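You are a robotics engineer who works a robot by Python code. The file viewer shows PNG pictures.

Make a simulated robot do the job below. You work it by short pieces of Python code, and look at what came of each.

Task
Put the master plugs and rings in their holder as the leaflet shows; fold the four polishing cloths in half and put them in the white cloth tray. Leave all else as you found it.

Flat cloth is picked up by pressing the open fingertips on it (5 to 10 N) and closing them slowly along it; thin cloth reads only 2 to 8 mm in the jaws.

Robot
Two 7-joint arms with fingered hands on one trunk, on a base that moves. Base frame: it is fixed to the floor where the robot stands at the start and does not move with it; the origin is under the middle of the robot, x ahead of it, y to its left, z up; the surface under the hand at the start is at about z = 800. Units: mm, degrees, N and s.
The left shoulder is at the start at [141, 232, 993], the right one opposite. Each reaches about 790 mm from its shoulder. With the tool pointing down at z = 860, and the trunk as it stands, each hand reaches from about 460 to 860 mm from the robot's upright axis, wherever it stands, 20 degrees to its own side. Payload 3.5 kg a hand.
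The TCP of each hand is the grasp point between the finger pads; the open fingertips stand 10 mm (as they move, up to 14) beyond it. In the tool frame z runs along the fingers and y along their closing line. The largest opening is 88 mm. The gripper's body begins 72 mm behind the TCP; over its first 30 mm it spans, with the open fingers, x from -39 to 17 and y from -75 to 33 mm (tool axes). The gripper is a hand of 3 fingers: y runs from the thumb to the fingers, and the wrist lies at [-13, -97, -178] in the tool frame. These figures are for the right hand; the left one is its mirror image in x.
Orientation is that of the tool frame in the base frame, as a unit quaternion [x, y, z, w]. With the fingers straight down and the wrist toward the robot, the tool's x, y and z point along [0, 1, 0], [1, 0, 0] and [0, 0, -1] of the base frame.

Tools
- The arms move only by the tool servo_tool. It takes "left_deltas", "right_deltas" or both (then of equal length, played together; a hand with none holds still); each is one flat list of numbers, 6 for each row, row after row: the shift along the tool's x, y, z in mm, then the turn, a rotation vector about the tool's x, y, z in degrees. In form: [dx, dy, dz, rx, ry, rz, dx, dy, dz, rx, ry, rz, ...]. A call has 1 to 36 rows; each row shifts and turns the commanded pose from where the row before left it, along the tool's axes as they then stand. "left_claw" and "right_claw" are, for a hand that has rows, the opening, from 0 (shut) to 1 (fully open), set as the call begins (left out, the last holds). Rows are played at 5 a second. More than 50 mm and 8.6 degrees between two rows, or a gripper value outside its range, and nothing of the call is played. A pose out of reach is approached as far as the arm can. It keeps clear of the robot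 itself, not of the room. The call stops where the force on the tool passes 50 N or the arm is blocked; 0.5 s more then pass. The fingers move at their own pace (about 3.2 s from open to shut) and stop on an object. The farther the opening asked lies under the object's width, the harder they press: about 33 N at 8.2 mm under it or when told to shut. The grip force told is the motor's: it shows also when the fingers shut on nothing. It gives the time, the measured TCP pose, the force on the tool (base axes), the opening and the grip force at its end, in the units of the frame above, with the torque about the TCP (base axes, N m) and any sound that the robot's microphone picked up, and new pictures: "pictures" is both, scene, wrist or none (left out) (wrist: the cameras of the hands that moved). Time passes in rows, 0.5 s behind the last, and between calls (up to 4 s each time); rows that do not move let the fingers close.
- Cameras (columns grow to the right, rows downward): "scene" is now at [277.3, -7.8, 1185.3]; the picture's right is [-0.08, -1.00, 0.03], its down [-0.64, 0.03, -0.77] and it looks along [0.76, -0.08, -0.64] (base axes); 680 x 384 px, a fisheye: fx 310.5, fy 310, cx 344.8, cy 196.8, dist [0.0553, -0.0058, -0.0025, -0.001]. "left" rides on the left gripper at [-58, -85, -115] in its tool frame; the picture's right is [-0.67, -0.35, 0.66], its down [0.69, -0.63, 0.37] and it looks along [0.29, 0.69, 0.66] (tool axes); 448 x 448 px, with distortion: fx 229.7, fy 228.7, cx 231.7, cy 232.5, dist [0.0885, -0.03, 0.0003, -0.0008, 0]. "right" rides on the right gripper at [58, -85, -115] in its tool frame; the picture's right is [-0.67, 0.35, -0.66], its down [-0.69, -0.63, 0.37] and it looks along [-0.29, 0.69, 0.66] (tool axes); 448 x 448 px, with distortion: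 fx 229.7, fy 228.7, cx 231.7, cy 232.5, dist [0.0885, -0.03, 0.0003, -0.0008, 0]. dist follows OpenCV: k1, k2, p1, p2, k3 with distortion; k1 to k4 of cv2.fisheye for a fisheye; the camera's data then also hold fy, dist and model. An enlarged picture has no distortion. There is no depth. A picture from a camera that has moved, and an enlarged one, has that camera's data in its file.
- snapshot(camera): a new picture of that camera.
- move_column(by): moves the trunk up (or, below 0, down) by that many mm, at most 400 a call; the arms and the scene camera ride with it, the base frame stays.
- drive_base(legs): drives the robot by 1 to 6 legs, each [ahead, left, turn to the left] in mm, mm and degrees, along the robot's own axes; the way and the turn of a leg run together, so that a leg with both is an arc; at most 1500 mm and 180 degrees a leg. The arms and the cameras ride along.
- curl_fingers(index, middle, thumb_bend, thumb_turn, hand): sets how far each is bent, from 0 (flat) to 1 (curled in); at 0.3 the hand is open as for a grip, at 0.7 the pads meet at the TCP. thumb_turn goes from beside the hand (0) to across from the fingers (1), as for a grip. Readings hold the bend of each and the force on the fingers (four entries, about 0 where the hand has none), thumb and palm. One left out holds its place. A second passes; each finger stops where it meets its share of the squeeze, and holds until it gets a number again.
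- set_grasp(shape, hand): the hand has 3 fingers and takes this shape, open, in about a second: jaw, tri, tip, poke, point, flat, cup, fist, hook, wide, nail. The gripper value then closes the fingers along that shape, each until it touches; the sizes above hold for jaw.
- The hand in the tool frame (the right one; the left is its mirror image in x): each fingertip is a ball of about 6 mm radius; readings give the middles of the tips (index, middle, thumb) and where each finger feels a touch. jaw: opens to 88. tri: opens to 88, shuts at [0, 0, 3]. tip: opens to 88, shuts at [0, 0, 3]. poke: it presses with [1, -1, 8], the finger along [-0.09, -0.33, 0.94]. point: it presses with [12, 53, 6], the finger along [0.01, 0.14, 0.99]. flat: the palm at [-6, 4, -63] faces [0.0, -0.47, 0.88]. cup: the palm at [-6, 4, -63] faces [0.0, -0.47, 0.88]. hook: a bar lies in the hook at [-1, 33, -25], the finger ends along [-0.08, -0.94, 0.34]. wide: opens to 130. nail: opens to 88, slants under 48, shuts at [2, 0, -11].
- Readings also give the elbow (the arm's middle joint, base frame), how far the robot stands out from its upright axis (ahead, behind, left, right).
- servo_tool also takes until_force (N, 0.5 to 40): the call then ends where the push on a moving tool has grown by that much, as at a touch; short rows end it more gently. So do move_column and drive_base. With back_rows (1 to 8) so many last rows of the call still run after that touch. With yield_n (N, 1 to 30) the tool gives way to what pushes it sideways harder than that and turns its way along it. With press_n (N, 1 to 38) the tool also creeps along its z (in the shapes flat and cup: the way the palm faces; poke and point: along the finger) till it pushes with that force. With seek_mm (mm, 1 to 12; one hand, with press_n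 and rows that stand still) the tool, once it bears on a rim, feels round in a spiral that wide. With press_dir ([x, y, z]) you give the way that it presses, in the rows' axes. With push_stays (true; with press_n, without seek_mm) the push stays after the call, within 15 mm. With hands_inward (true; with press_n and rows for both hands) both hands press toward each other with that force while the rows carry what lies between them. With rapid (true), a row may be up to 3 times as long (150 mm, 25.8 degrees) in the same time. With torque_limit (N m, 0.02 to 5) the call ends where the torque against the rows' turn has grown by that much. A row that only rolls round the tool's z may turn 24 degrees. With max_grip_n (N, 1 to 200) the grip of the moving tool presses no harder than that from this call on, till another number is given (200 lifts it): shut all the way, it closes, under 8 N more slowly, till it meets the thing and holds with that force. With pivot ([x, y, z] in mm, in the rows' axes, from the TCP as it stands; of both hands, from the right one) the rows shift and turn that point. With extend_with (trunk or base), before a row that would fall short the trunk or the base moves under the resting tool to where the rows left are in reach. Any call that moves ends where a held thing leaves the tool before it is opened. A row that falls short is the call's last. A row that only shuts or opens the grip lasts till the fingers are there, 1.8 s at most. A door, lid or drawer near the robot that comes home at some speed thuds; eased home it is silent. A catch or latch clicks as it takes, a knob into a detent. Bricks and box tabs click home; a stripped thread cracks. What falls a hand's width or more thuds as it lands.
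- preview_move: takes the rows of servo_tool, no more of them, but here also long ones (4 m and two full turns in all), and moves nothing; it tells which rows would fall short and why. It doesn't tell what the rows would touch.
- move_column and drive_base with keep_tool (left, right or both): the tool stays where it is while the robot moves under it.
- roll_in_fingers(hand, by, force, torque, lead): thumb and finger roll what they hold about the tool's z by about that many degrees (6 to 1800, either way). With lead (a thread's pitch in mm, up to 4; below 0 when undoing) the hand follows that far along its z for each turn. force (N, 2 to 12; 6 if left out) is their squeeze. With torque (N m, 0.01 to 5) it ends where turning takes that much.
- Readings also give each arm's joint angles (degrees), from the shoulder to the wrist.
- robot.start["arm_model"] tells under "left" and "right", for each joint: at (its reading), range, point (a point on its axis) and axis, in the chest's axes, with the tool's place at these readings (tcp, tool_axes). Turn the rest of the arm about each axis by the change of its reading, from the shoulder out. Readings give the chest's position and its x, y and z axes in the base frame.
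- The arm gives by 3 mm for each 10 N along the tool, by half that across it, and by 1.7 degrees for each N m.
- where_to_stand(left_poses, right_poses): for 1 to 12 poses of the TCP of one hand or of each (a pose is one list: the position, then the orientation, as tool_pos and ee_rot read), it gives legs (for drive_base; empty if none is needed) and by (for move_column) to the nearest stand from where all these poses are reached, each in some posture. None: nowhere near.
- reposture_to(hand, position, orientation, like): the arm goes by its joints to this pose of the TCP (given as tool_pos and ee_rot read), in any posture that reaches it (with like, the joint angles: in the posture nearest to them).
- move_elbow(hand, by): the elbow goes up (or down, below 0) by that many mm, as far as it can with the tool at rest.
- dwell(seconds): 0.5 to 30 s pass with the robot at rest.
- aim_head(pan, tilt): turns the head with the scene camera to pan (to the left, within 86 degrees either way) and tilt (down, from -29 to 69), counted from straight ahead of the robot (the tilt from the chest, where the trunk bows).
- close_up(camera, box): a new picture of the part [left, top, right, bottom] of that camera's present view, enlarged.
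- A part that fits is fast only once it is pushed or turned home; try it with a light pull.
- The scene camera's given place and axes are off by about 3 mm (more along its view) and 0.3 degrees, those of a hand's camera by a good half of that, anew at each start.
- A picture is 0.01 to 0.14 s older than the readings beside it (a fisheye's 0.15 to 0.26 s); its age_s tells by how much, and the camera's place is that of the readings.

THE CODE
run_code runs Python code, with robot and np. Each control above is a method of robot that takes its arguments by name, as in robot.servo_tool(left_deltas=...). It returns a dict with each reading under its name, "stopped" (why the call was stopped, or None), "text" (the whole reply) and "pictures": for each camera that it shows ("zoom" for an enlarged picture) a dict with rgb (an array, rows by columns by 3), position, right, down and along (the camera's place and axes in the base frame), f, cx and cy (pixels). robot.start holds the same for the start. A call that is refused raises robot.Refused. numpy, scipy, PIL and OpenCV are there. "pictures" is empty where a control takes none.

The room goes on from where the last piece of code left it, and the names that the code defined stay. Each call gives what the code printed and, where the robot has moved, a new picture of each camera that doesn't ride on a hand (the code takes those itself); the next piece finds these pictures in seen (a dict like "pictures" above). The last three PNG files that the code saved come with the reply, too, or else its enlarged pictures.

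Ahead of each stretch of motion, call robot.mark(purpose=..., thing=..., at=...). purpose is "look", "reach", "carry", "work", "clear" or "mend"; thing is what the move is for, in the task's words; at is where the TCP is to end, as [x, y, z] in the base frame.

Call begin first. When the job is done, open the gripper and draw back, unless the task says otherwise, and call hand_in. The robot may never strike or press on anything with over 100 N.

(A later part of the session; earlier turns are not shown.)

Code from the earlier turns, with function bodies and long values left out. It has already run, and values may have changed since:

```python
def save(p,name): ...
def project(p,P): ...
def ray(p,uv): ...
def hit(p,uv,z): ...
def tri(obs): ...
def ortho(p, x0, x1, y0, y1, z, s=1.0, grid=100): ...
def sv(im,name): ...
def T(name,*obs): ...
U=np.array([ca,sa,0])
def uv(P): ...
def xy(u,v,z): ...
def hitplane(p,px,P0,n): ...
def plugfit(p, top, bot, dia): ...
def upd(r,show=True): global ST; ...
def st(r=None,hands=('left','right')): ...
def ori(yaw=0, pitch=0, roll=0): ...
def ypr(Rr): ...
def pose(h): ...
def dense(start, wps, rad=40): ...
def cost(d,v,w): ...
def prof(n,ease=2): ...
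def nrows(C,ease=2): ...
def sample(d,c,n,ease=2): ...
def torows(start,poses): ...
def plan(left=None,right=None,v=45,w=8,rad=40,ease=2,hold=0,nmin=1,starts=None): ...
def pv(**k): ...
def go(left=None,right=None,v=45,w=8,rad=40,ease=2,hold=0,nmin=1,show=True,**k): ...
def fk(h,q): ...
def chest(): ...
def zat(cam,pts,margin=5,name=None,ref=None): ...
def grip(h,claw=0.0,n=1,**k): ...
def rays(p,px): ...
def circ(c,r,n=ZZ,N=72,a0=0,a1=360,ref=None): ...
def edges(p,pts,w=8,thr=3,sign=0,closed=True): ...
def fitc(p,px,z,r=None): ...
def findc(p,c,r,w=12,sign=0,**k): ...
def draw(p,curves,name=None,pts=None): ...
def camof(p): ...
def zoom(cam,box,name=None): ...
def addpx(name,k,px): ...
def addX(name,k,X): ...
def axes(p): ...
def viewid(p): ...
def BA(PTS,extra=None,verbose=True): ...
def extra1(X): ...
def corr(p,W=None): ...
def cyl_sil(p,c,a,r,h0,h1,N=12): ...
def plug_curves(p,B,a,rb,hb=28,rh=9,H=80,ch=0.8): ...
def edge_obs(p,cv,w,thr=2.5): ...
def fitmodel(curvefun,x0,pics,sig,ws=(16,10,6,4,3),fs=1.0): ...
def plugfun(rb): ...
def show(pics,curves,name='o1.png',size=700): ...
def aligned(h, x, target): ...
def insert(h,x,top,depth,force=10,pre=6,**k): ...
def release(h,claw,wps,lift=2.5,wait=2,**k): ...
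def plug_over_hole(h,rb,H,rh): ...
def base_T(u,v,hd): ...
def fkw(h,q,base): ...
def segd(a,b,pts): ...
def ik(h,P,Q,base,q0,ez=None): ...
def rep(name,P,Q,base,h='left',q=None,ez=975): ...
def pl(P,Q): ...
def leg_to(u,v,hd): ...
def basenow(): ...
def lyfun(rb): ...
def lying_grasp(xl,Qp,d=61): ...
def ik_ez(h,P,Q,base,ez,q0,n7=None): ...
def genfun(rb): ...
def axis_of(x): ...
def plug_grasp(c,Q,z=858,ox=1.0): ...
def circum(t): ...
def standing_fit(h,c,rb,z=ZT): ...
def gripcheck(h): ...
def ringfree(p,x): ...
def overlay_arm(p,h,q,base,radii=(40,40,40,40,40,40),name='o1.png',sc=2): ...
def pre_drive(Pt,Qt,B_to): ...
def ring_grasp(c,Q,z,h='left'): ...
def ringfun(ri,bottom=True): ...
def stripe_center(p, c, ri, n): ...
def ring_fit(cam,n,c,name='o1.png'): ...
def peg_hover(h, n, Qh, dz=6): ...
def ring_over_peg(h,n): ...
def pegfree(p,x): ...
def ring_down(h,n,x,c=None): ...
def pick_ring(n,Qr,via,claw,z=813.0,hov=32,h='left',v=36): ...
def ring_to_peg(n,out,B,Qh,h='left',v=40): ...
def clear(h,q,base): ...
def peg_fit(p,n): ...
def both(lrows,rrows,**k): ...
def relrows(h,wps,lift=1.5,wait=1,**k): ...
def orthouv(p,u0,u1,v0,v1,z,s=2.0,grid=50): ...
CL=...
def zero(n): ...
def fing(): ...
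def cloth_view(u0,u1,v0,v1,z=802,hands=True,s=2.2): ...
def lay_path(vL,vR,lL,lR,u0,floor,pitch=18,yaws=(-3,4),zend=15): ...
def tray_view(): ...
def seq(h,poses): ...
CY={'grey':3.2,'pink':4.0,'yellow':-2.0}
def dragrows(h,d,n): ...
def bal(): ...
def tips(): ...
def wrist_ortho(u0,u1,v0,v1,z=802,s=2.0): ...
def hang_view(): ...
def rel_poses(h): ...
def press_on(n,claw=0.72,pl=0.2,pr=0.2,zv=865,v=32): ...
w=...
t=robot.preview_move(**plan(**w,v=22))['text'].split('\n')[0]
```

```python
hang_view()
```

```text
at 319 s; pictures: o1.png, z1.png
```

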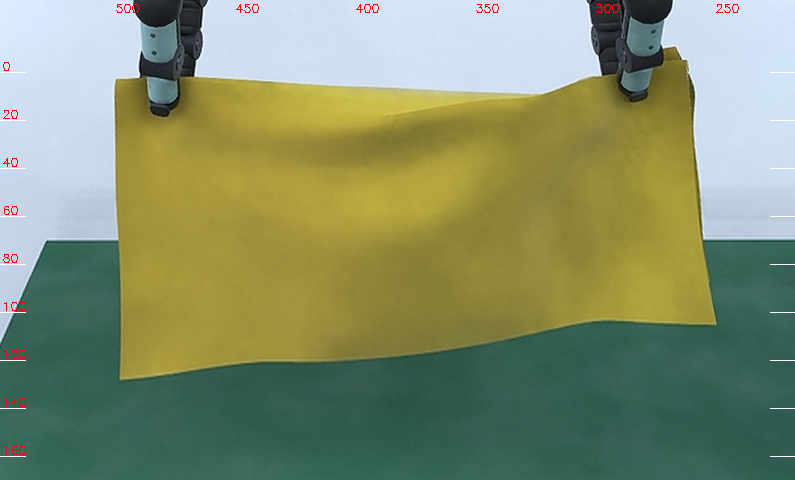

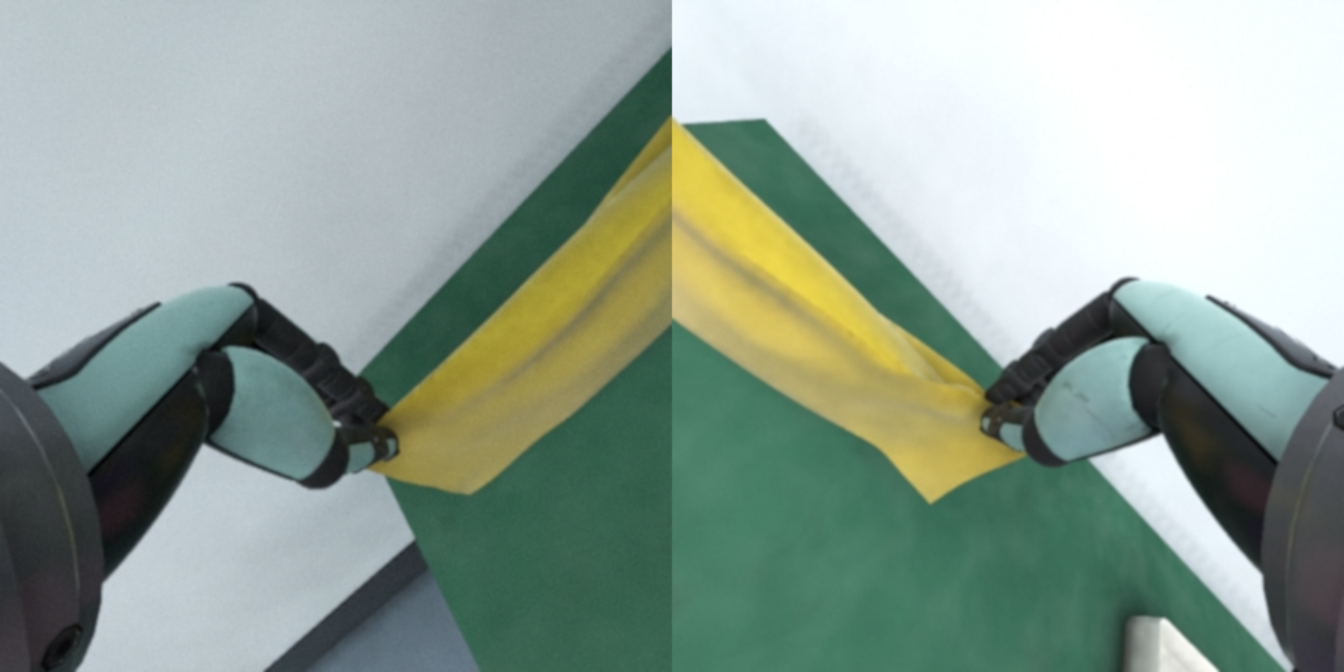

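```python
robot.mark(purpose='carry',thing='yellow polishing cloth',at=list(xy(885,-131,945)))
r=upd(robot.drive_base(legs=[leg_to(119,-196,0)])); print(basenow())
```

```text
t 323.2 stopped: None base [166.9, -154.3, 15.1] chest [249.5, -137.4, 985.4]
  left [883.8 101.9 990.1] uv [ 879.6 -133.4  990.1] ypr [-3.   3.8  0.2] F [-0.3, -0.4, -0.1] w 0.0 g 13.5 elb [ 561.   41. 1036.] q [113.9, 30.4, -42.4, 52.3, 80.3, -103.7, 67.4]
  right [933.9 -81.8 989.8] uv [ 879.8 -323.8  989.8] ypr [3.8 4.2 0.3] F [-0.5, 2.8, -0.9] w 5.9 g 14.0 elb [ 532. -503. 1111.] q [128.9, 48.4, -86.9, 60.1, -116.1, 77.4, -162.1]
(np.float64(120.6), np.float64(-192.7), -0.1)
at 323 s; pictures: scene
```

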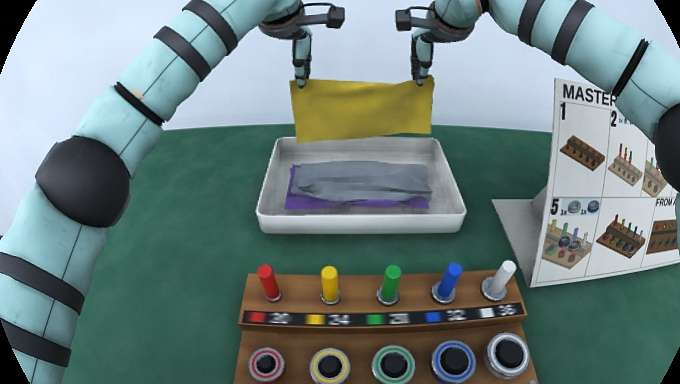

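```python
a=tray_view()
```

```text
at 325 s; pictures: o1.png, z1.png
```

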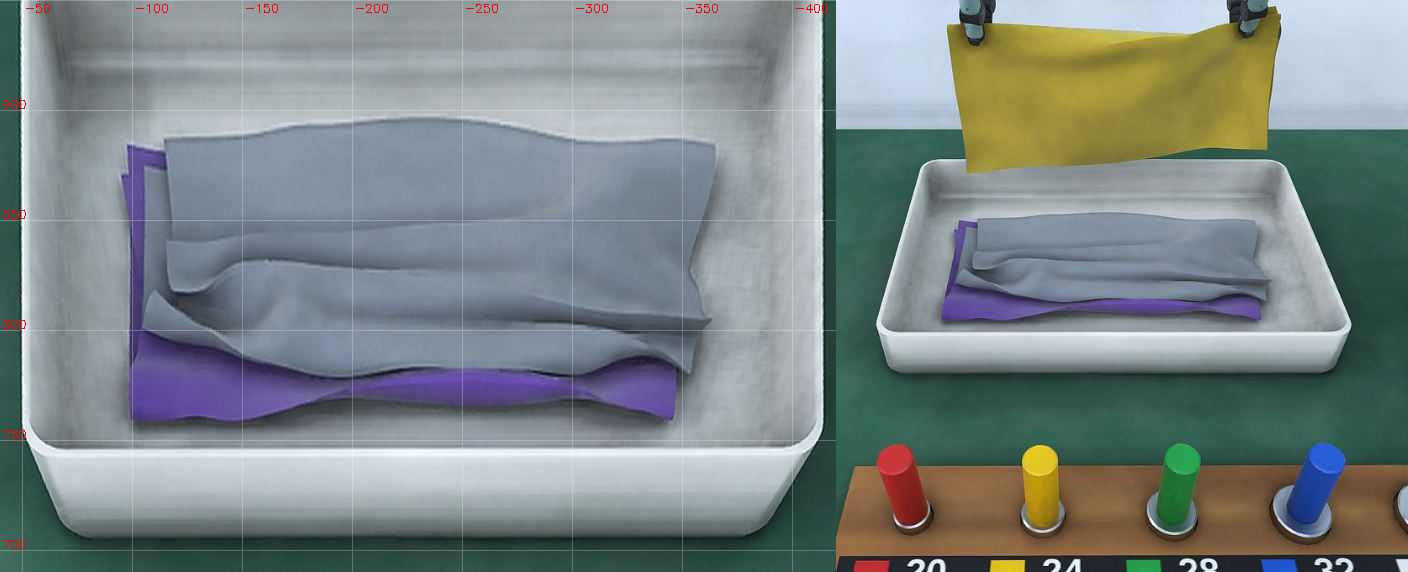

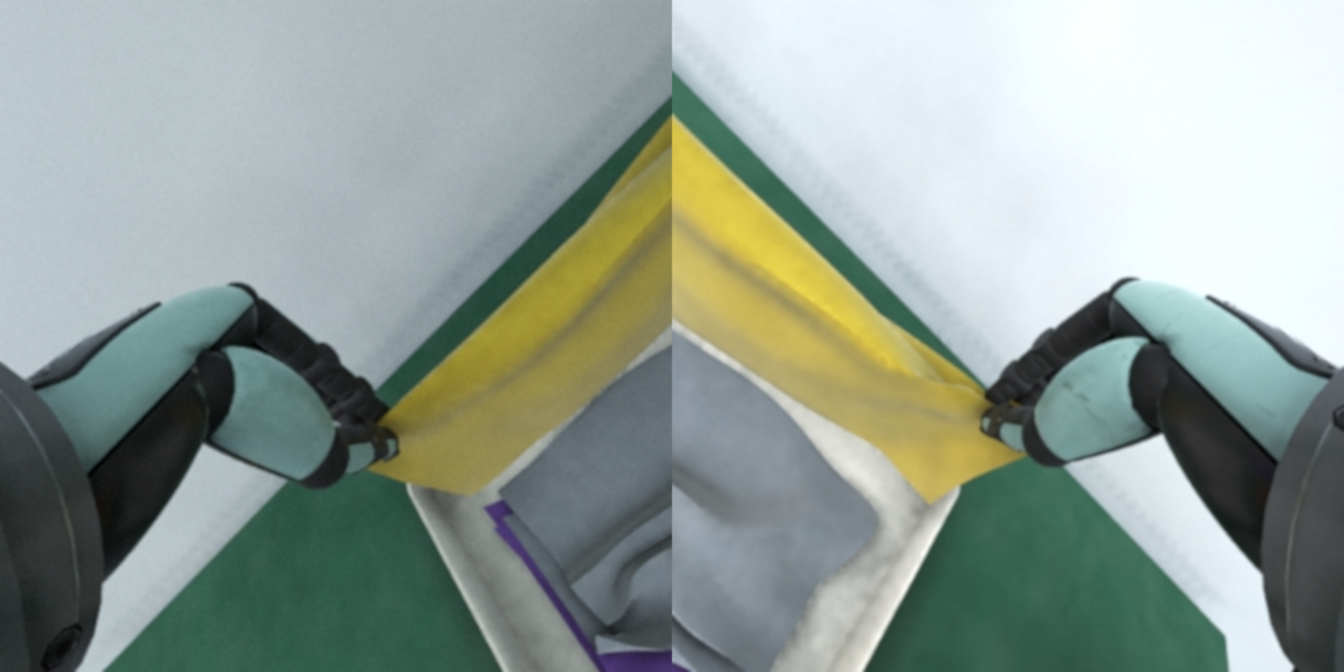

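```python
LP=lay_path(-131.5,-323,124,105,889,812,zend=25)
robot.mark(purpose='work',thing='yellow polishing cloth',at=list(LP['left'][2][0]))
w={h:LP[h] for h in LP}
t=robot.preview_move(**plan(**w,v=14))['text'].split('\n')[0]; print(t); assert t.startswith('every')
r=go(**w,v=14)
```

```text
every row is in reach
t 329.9 stopped: None base [166.8, -154.2, 15.1] chest [248.5, -136.9, 986.0]
  left [781.8  76.5 836.8] uv [ 774.5 -131.2  836.8] ypr [-2.7 18.1  0.1] F [0.5, -1.4, 0.8] w 0.0 g 13.8 elb [530. 150. 903.] q [83.9, 43.4, -49.5, 108.0, 58.5, -104.8, 100.0]
  right [ 851.2 -103.   837. ] uv [ 794.4 -322.6  837. ] ypr [ 3.8 17.9 -0.1] F [-0.5, 3.1, -1.6] w 5.9 g 14.0 elb [ 511. -590. 1053.] q [113.8, 63.1, -92.4, 108.4, -159.2, 70.5, -111.1]
  TEXT: ["left joints allow a turn about the tool's z of: [300.0, -50.0]", "right joints allow a turn about the tool's z of: [330.0, -40.0]"]
at 330 s; pictures: scene
```

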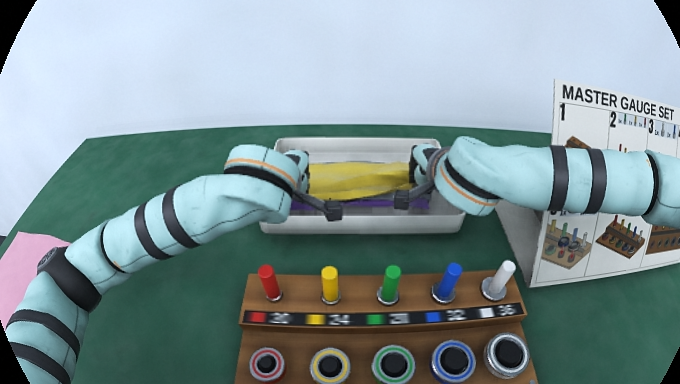

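```python
a=tray_view()
```

```text
at 330 s; pictures: o1.png, z1.png
```

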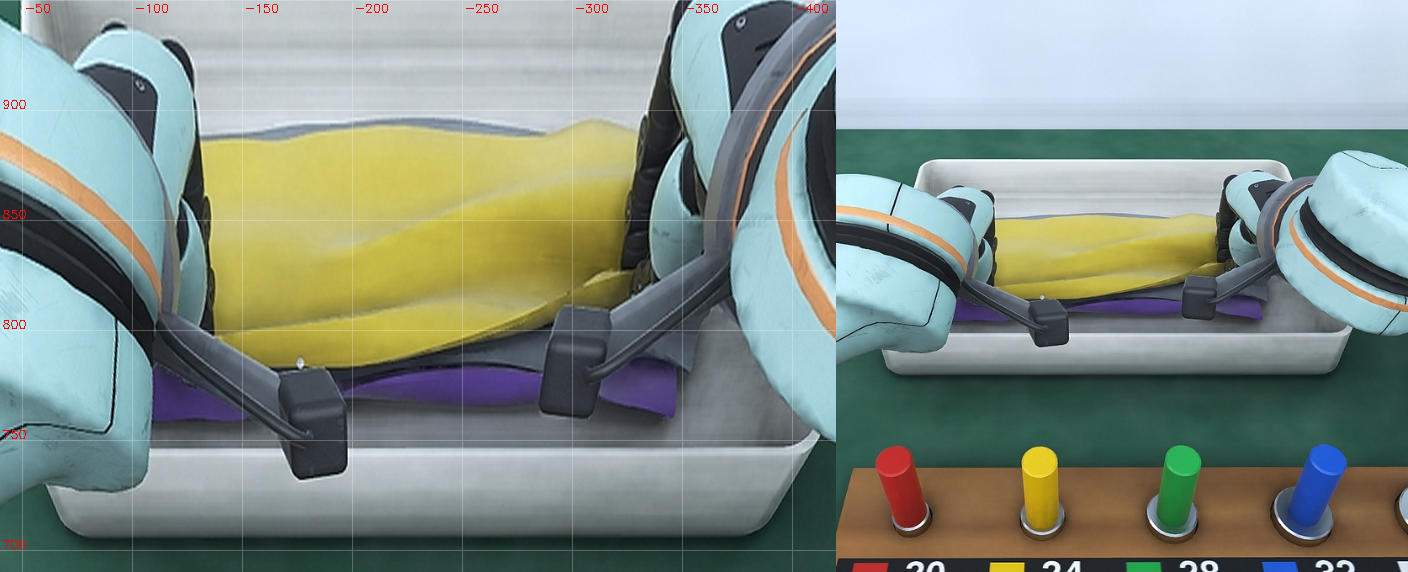

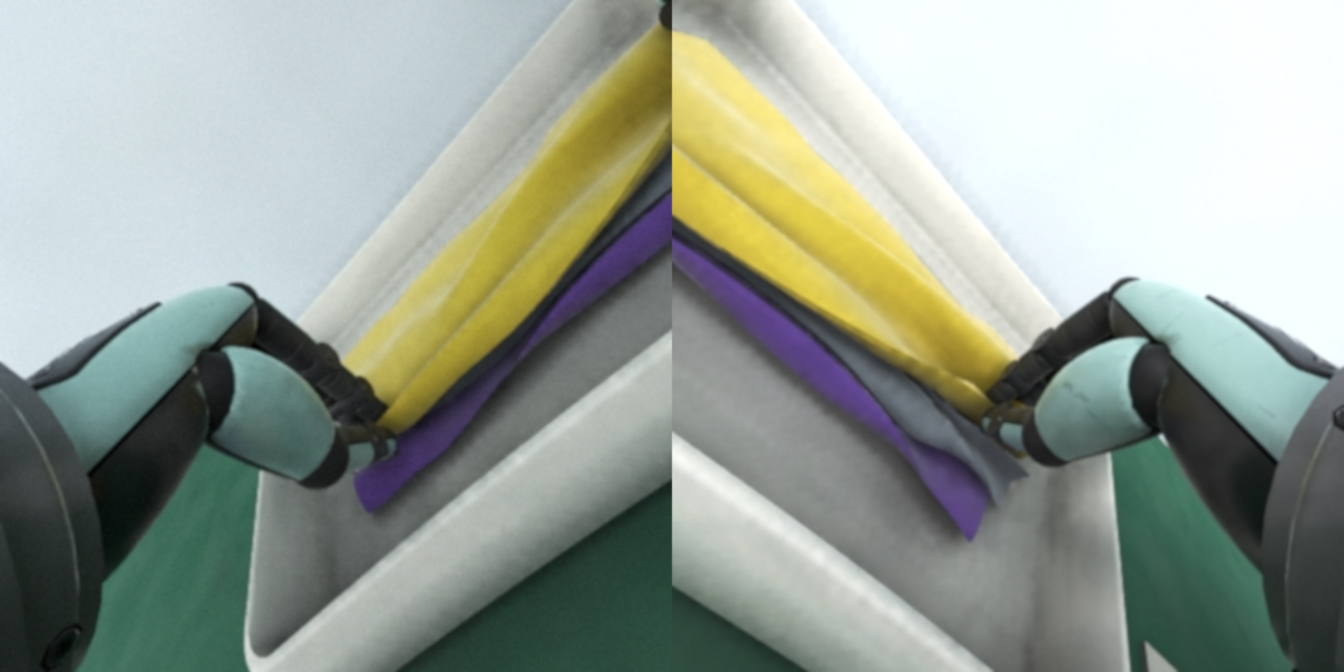

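```python
PR,Qr=pose('right'); PL,Ql=pose('left')
r=go(left=[(PL-3*U,Ql)],right=[(PR-14*U,Qr)],v=5,ease=1,nmin=3)
robot.mark(purpose='clear',thing='yellow polishing cloth',at=list(xy(750,-131,929)))
def rel_poses(h,k=1.0):
    P,Q=pose(h); u_,v_,z_=uv(P); yw=ypr(Q)[0]
    return [(xy(u_+du*k,v_,z_+dz),ori(yw,p)) for du,dz,p in[(0,0,18),(-3,0,18),(-8,0,18),(-15,1,18),(-22,4,18),(-28,12,17),(-31,26,15),(-32,46,12),(-32,68,9),(-32,84,6),(-32,92,5)]]
r=both(seq('left',rel_poses('left',0.6)),seq('right',rel_poses('right',0.9)),left_claw=0.35,right_claw=0.35)
```

```text
t 331.2 stopped: None base [166.8, -154.2, 15.1] chest [248.4, -136.9, 986.0]
  left [778.6  75.8 836.5] uv [ 771.2 -131.   836.5] ypr [-2.7 18.1  0.1] F [0.3, -0.6, -0.8] w 0.0 g 13.4 elb [529. 151. 902.] q [83.6, 43.5, -49.5, 108.8, 58.6, -105.4, 100.6]
  right [ 838.4 -107.   837.2] uv [ 781.  -323.1  837.2] ypr [ 3.8 17.9 -0.1] F [0.4, 2.5, -1.4] w 5.7 g 13.9 elb [ 508. -594. 1055.] q [114.1, 64.3, -92.7, 111.8, -160.6, 72.5, -110.1]
  TEXT: ["left joints allow a turn about the tool's z of: [300.0, -40.0]", "right joints allow a turn about the tool's z of: [330.0, -40.0]"]
t 333.8 stopped: None base [166.8, -154.2, 15.1] chest [248.3, -137.0, 986.0]
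  left [759.7  71.2 928.7] uv [ 751.8 -130.5  928.7] ypr [-2.8  4.8 -0.1] F [-0.1, -1.0, 0.1] w 30.2 g 0.1 elb [549. 132. 976.] q [98.3, 44.1, -43.9, 101.1, 92.4, -123.0, 103.8]
  right [ 809.4 -114.6  929.1] uv [ 751.  -322.8  929.1] ypr [3.9 5.2 0. ] F [0.2, 1.4, 0.0] w 30.3 g 0.0 elb [ 489. -592. 1110.] q [127.0, 67.1, -88.3, 107.0, -130.7, 80.3, -132.4]
  TEXT: ["left joints allow a turn about the tool's z of: [130.0, -90.0]", "right joints allow a turn about the tool's z of: [140.0, -30.0]"]
at 334 s; pictures: scene
```

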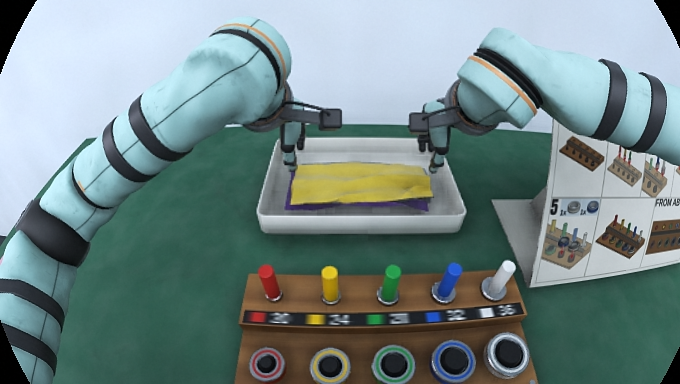

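```python
a=tray_view()
```

```text
at 334 s; pictures: o1.png, z1.png
```

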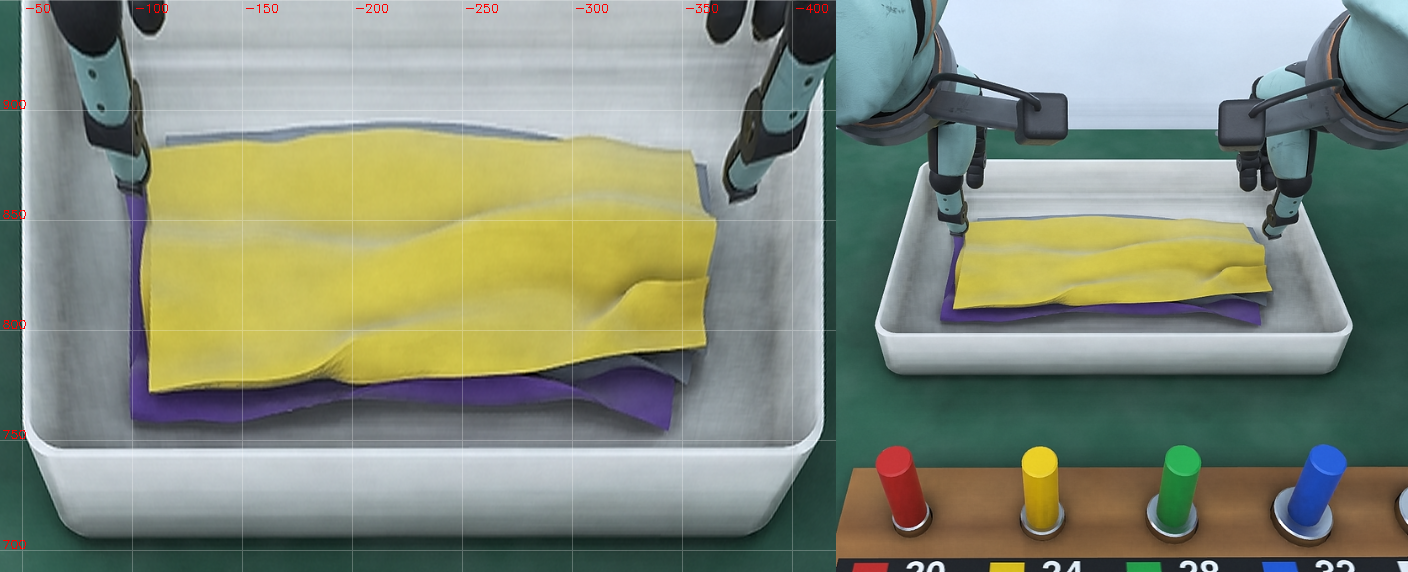

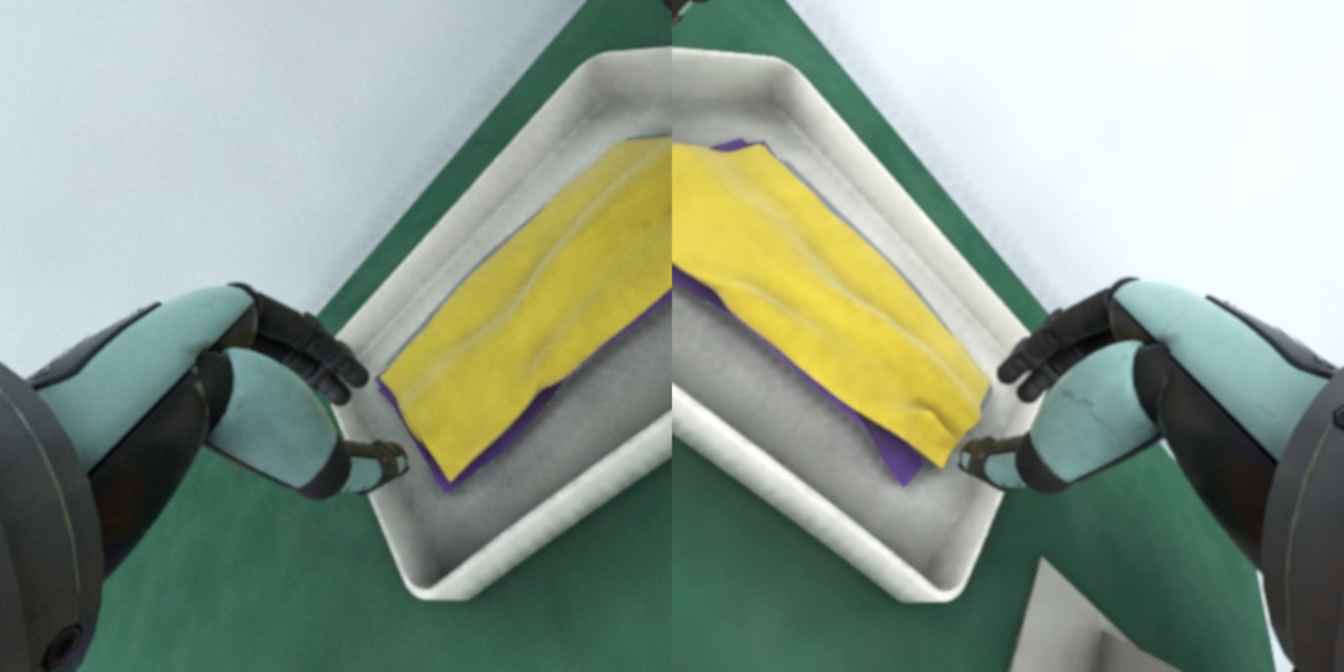

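```python
robot.mark(purpose='reach',thing='pink polishing cloth',at=list(xy(554,516,812)))
r=upd(robot.drive_base(legs=[leg_to(12,405,0)])); print(basenow())
```

```text
t 337.0 stopped: None base [-93.3, 384.4, 15.7] chest [-16.0, 405.1, 986.0]
  left [492.9 620.8 928.6] uv [638.4 469.8 928.6] ypr [-2.   4.9 -0.3] F [-0.4, -0.1, 0.5] w 30.2 g 0.1 elb [432. 726. 976.] q [98.2, 44.0, -43.9, 101.0, 92.3, -122.9, 103.7]
  right [544.9 435.7 929. ] uv [640.1 277.6 929. ] ypr [ 4.9  5.2 -0.1] F [-0.5, 1.6, 0.2] w 30.3 g 0.1 elb [ 382.    3. 1110.] q [127.0, 67.1, -88.3, 107.0, -130.9, 80.3, -132.2]
(np.float64(10.7), np.float64(395.4), 0.5)
at 337 s; pictures: scene
```

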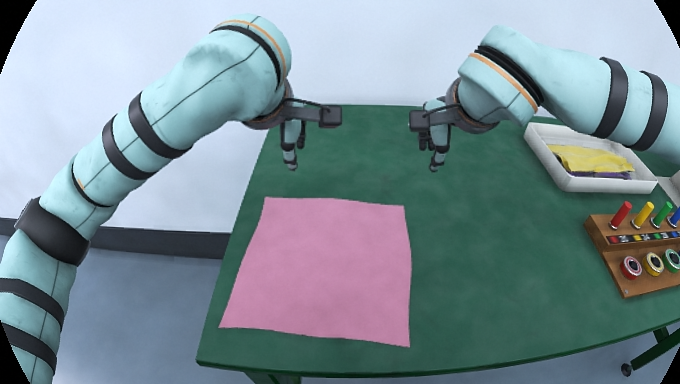

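```python
a=cloth_view(390,720,260,590,hands=False)
```

```text
at 337 s; pictures: o1.png
```

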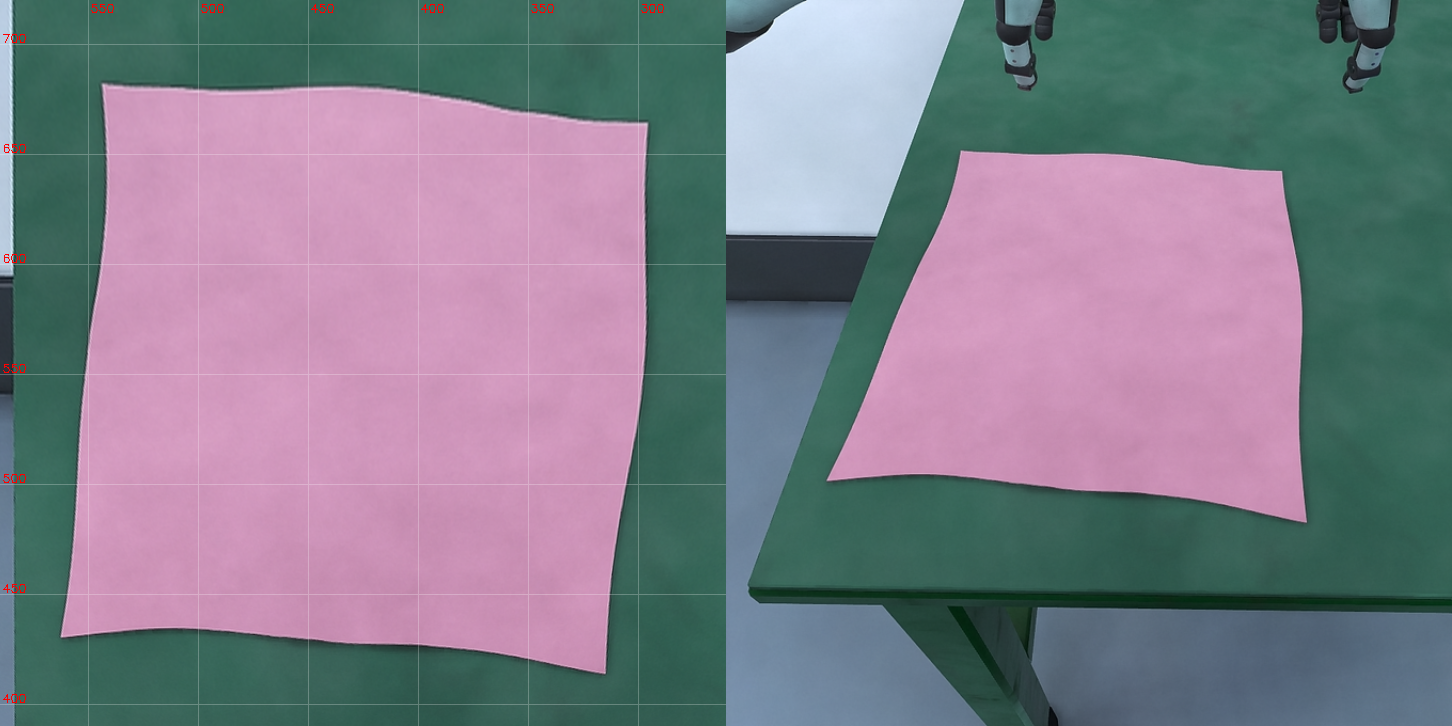

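```python
p=robot.snapshot(camera='scene')['pictures']['scene']
print(r['pictures']['scene']['position'],p['position'])
pl=robot.snapshot(camera='left')['pictures']['left']; P,Q=pose('left'); print(pl['position'],P+Q.apply([-58,-85,-115]))
wrist_ortho(390,720,260,590)
```

```text
[ 171.7  459.7 1178. ] [ 171.7  459.7 1178. ]
[ 413.9  542.7 1036.1] [ 413.85  543.4  1036.18]
at 337 s; pictures: w1.png
```

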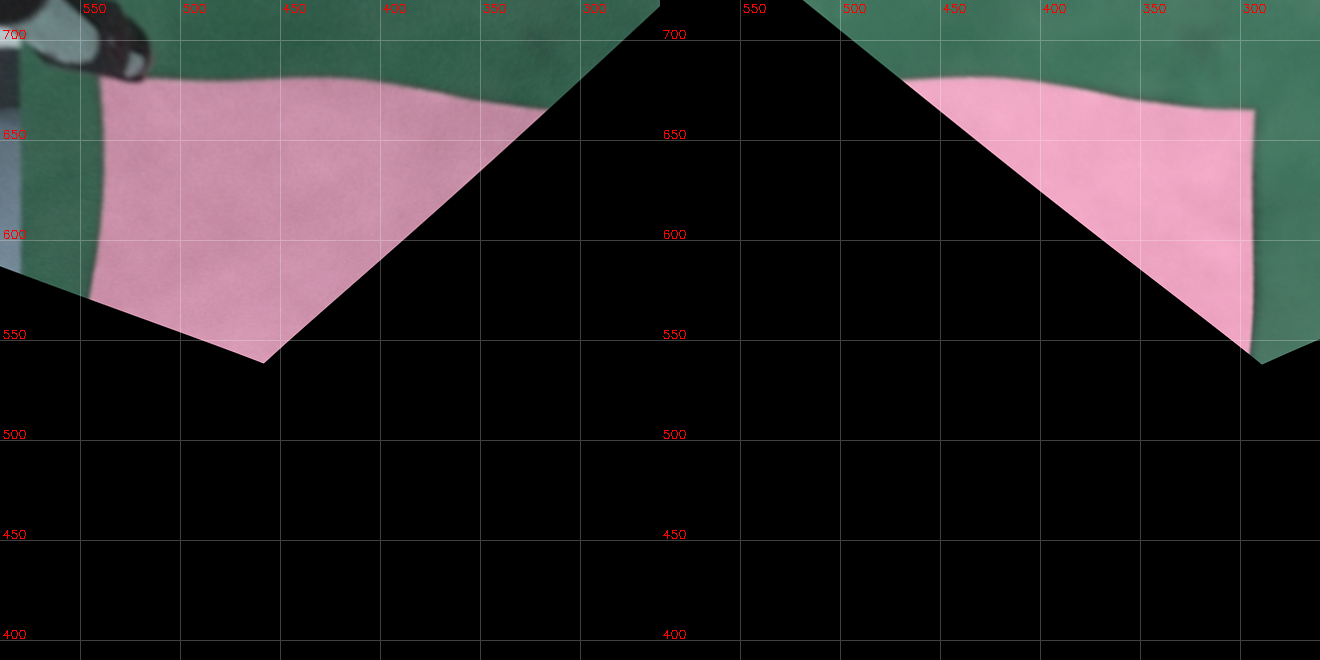

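```python
CL['pink']=((556,518),(543,327)); CY['pink']=4
robot.mark(purpose='reach',thing='pink polishing cloth',at=list(xy(556,518,812)))
(cl,cr),yw=CL['pink'],CY['pink']; QL,QR=ori(yw-2,1.35,0.8),ori(yw+2,0.6,-0.4)
w=dict(left=[(xy(*cl,862),QL,35),(xy(*cl,813),QL)],right=[(xy(*cr,862),QR,35),(xy(*cr,813.5),QR)])
t=robot.preview_move(**plan(**w))['text']; print(t.split('\n')[0]); assert t.startswith('every'),t
r=go(**w,v=28,nmin=10,left_claw=0.72,right_claw=0.72); assert not r['stopped']
robot.mark(purpose='work',thing='pink polishing cloth',at=list(xy(572,519,810)))
r=both(zero(4),zero(4),press_n=7); tips(); bal()
```

```text
every row is in reach
t 339.5 stopped: None base [-98.3, 380.6, 16.2] chest [-14.7, 402.3, 985.1]
  left [401.1 643.4 813.6] uv [555.8 515.7 813.6] ypr [1.8 1.4 0.9] F [-0.7, 0.4, -0.4] w 63.4 g 0.0 elb [390. 795. 922.] q [82.2, 54.6, -49.0, 124.9, 89.0, -123.4, 119.5]
  right [439.1 456.3 813.7] uv [543.4 325.2 813.7] ypr [ 5.8  0.8 -0.4] F [0.5, 0.9, -0.7] w 64.0 g 0.1 elb [ 412.   30. 1076.] q [120.6, 59.0, -93.4, 125.5, -146.9, 87.0, -108.7]
  TEXT: ["left joints allow a turn about the tool's z of: [150.0, -30.0]", "right joints allow a turn about the tool's z of: [320.0, -50.0]"]
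t 340.6 stopped: None base [-98.2, 380.6, 16.2] chest [-16.2, 402.0, 985.5]
  left [401.3 643.6 810.3] uv [556.  515.9 810.3] ypr [1.8 1.3 0.8] F [0.3, -0.5, 7.8] w 63.3 g 0.0 elb [389. 795. 919.] q [81.6, 54.4, -49.0, 124.4, 88.2, -122.7, 118.8]
  right [438.6 456.3 810.7] uv [542.9 325.3 810.7] ypr [ 5.8  0.4 -0.3] F [1.8, 2.1, 7.9] w 63.2 g 0.0 elb [ 413.   30. 1074.] q [120.0, 58.9, -93.4, 125.0, -146.4, 86.3, -108.9]
  TEXT: ["left joints allow a turn about the tool's z of: [150.0, -30.0]", "right joints allow a turn about the tool's z of: [320.0, -50.0]"]
  left [[594.5, 512.0, 808.4], [594.3, 526.1, 808.5], [518.8, 515.5, 806.4]] [0.41, 0.41, 0.41, 0.99]
  right [[579.1, 333.7, 807.7], [581.3, 319.7, 808.3], [504.9, 321.0, 807.7]] [0.41, 0.41, 0.41, 0.99]
  left M tool [0.03 0.1  0.1 ] F tool [-0.5  0.3 -7.8]
  right M tool [ 0.45 -0.19  0.04] F tool [ 1.3  2.5 -7.9]
at 341 s; pictures: scene
```

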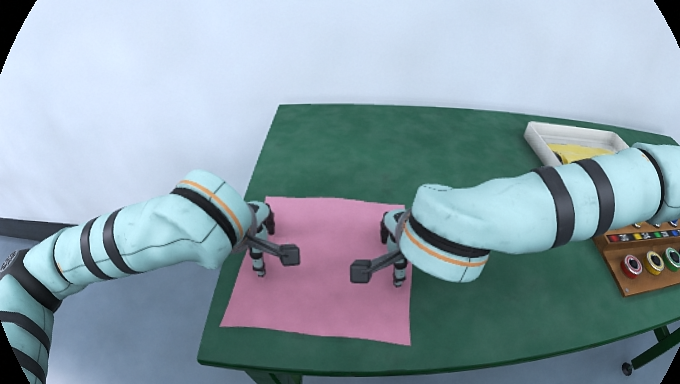

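```python
a=cloth_view(390,720,260,590)
```

```text
at 341 s; pictures: o1.png, z1.png
```

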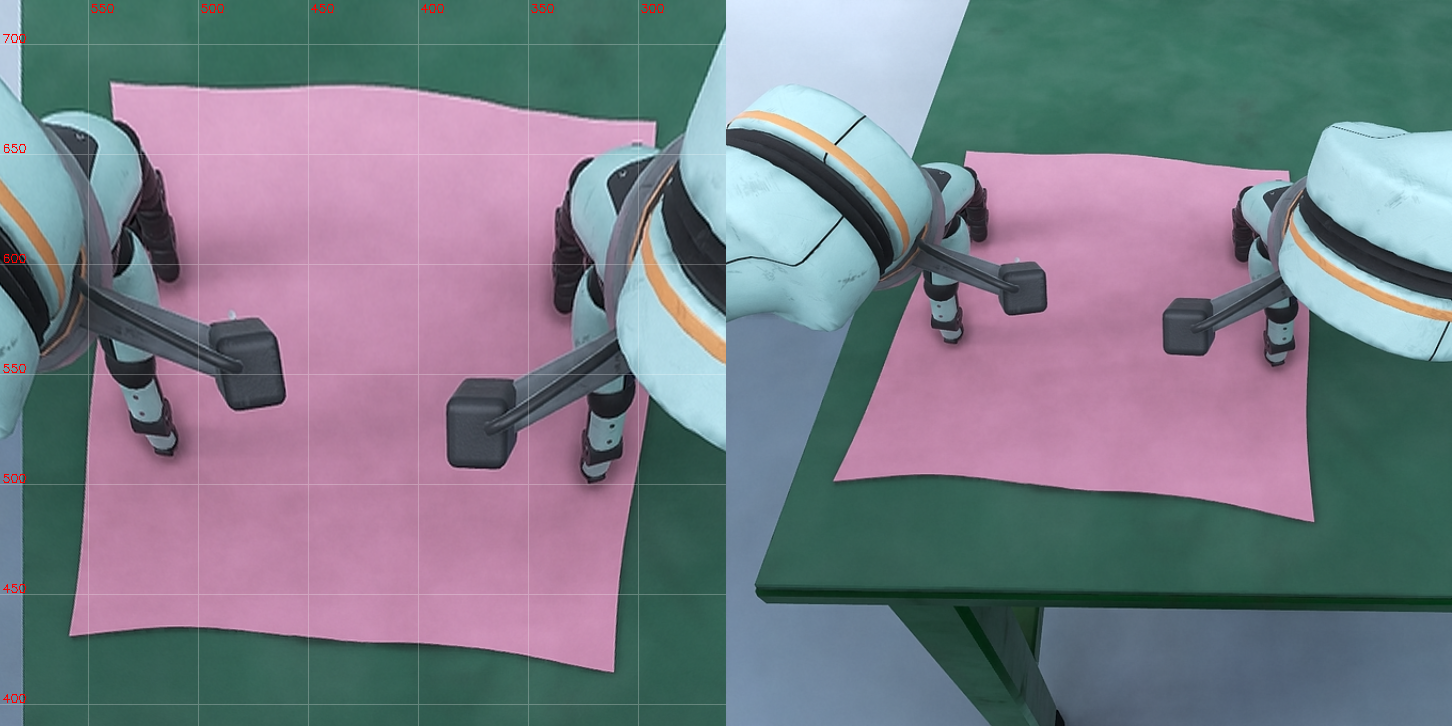

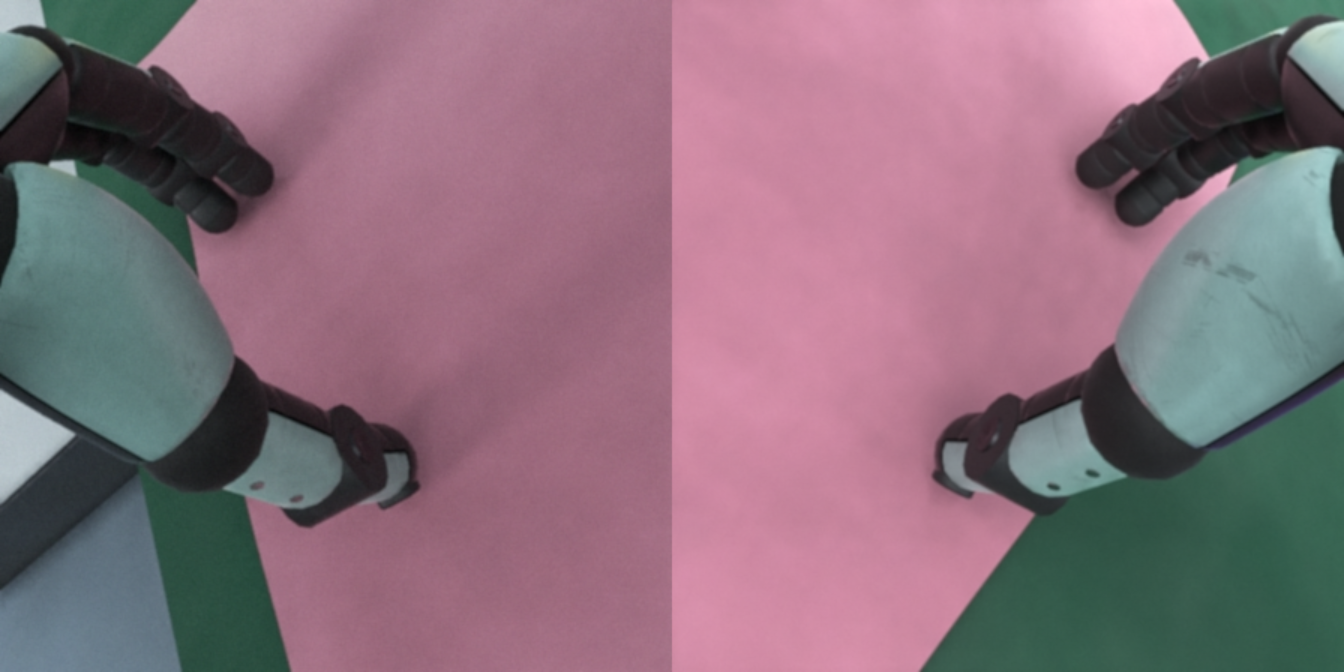

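```python
r=both([0.,1.8,0,0,0,0]*11+zero(3),[0.,1.6,0,0,0,0]*11+zero(3),left_claw=0,right_claw=0,press_n=7,max_grip_n=16); tips()
if r['stopped']:
    r=both(zero(4),zero(4),left_claw=0,right_claw=0,press_n=6,max_grip_n=15); tips()
```

```text
t 344.2 stopped: stopped in row 14 (left hand): the held thing left the tool; the commanded pose is now the measured one base [-98.1, 380.7, 16.2] chest [-14.9, 402.6, 985.1]
  left [419.7 649.3 810.2] uv [575.3 516.5 810.2] ypr [2.  1.  0.9] F [0.3, 0.3, 1.6] w 11.2 g 4.1 elb [393. 790. 917.] q [81.9, 53.2, -48.4, 120.4, 86.5, -120.8, 114.9]
  right [455.6 463.7 811.2] uv [561.2 328.  811.2] ypr [ 5.9  0.6 -0.3] F [2.5, 3.0, 3.4] w 4.5 g 16.2 elb [ 416.   33. 1072.] q [119.6, 58.1, -93.2, 121.3, -145.5, 84.5, -110.8]
  TEXT: ["left joints allow a turn about the tool's z of: [140.0, -40.0]", "right joints allow a turn about the tool's z of: [320.0, -50.0]", 'stopped in row 14 (left hand): the held thing left the tool; the commanded pose is now the measured one']
  left [[579.9, 511.7, 807.1], [576.8, 525.4, 807.5], [552.8, 516.4, 807.7]] [0.71, 0.71, 0.59, 1.0]
  right [[558.6, 331.7, 810.6], [563.1, 318.0, 808.1], [544.5, 328.1, 810.7]] [0.73, 0.72, 0.6, 1.0]
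t 345.5 stopped: None base [-98.2, 380.6, 16.2] chest [-16.0, 402.1, 985.4]
  left [419.  648.7 809.9] uv [574.4 516.1 809.9] ypr [2.  1.3 0.8] F [0.6, -1.7, 7.1] w 0.0 g 14.7 elb [392. 789. 917.] q [81.7, 53.1, -48.5, 120.3, 86.2, -120.7, 114.8]
  right [455.1 463.6 811.5] uv [560.7 328.1 811.5] ypr [ 6.   0.8 -0.3] F [3.1, 3.6, 8.1] w 0.0 g 15.4 elb [ 416.   33. 1071.] q [119.6, 58.0, -93.2, 121.3, -145.7, 84.5, -110.8]
  TEXT: ["left joints allow a turn about the tool's z of: [150.0, -40.0]", "right joints allow a turn about the tool's z of: [320.0, -50.0]"]
  left [[573.8, 512.3, 808.5], [571.0, 524.6, 806.5], [562.3, 515.5, 806.6]] [0.71, 0.72, 0.63, 1.0]
  right [[557.1, 332.7, 809.5], [558.8, 317.3, 809.2], [545.8, 327.9, 808.8]] [0.72, 0.72, 0.61, 1.0]
at 346 s; pictures: scene
```

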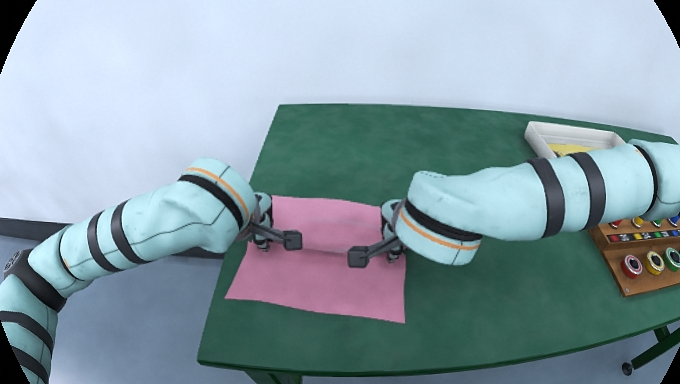

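```python
a=cloth_view(390,720,260,590); wrist_ortho(450,720,260,590)
```

```text
at 346 s; pictures: o1.png, z1.png, w1.png
```

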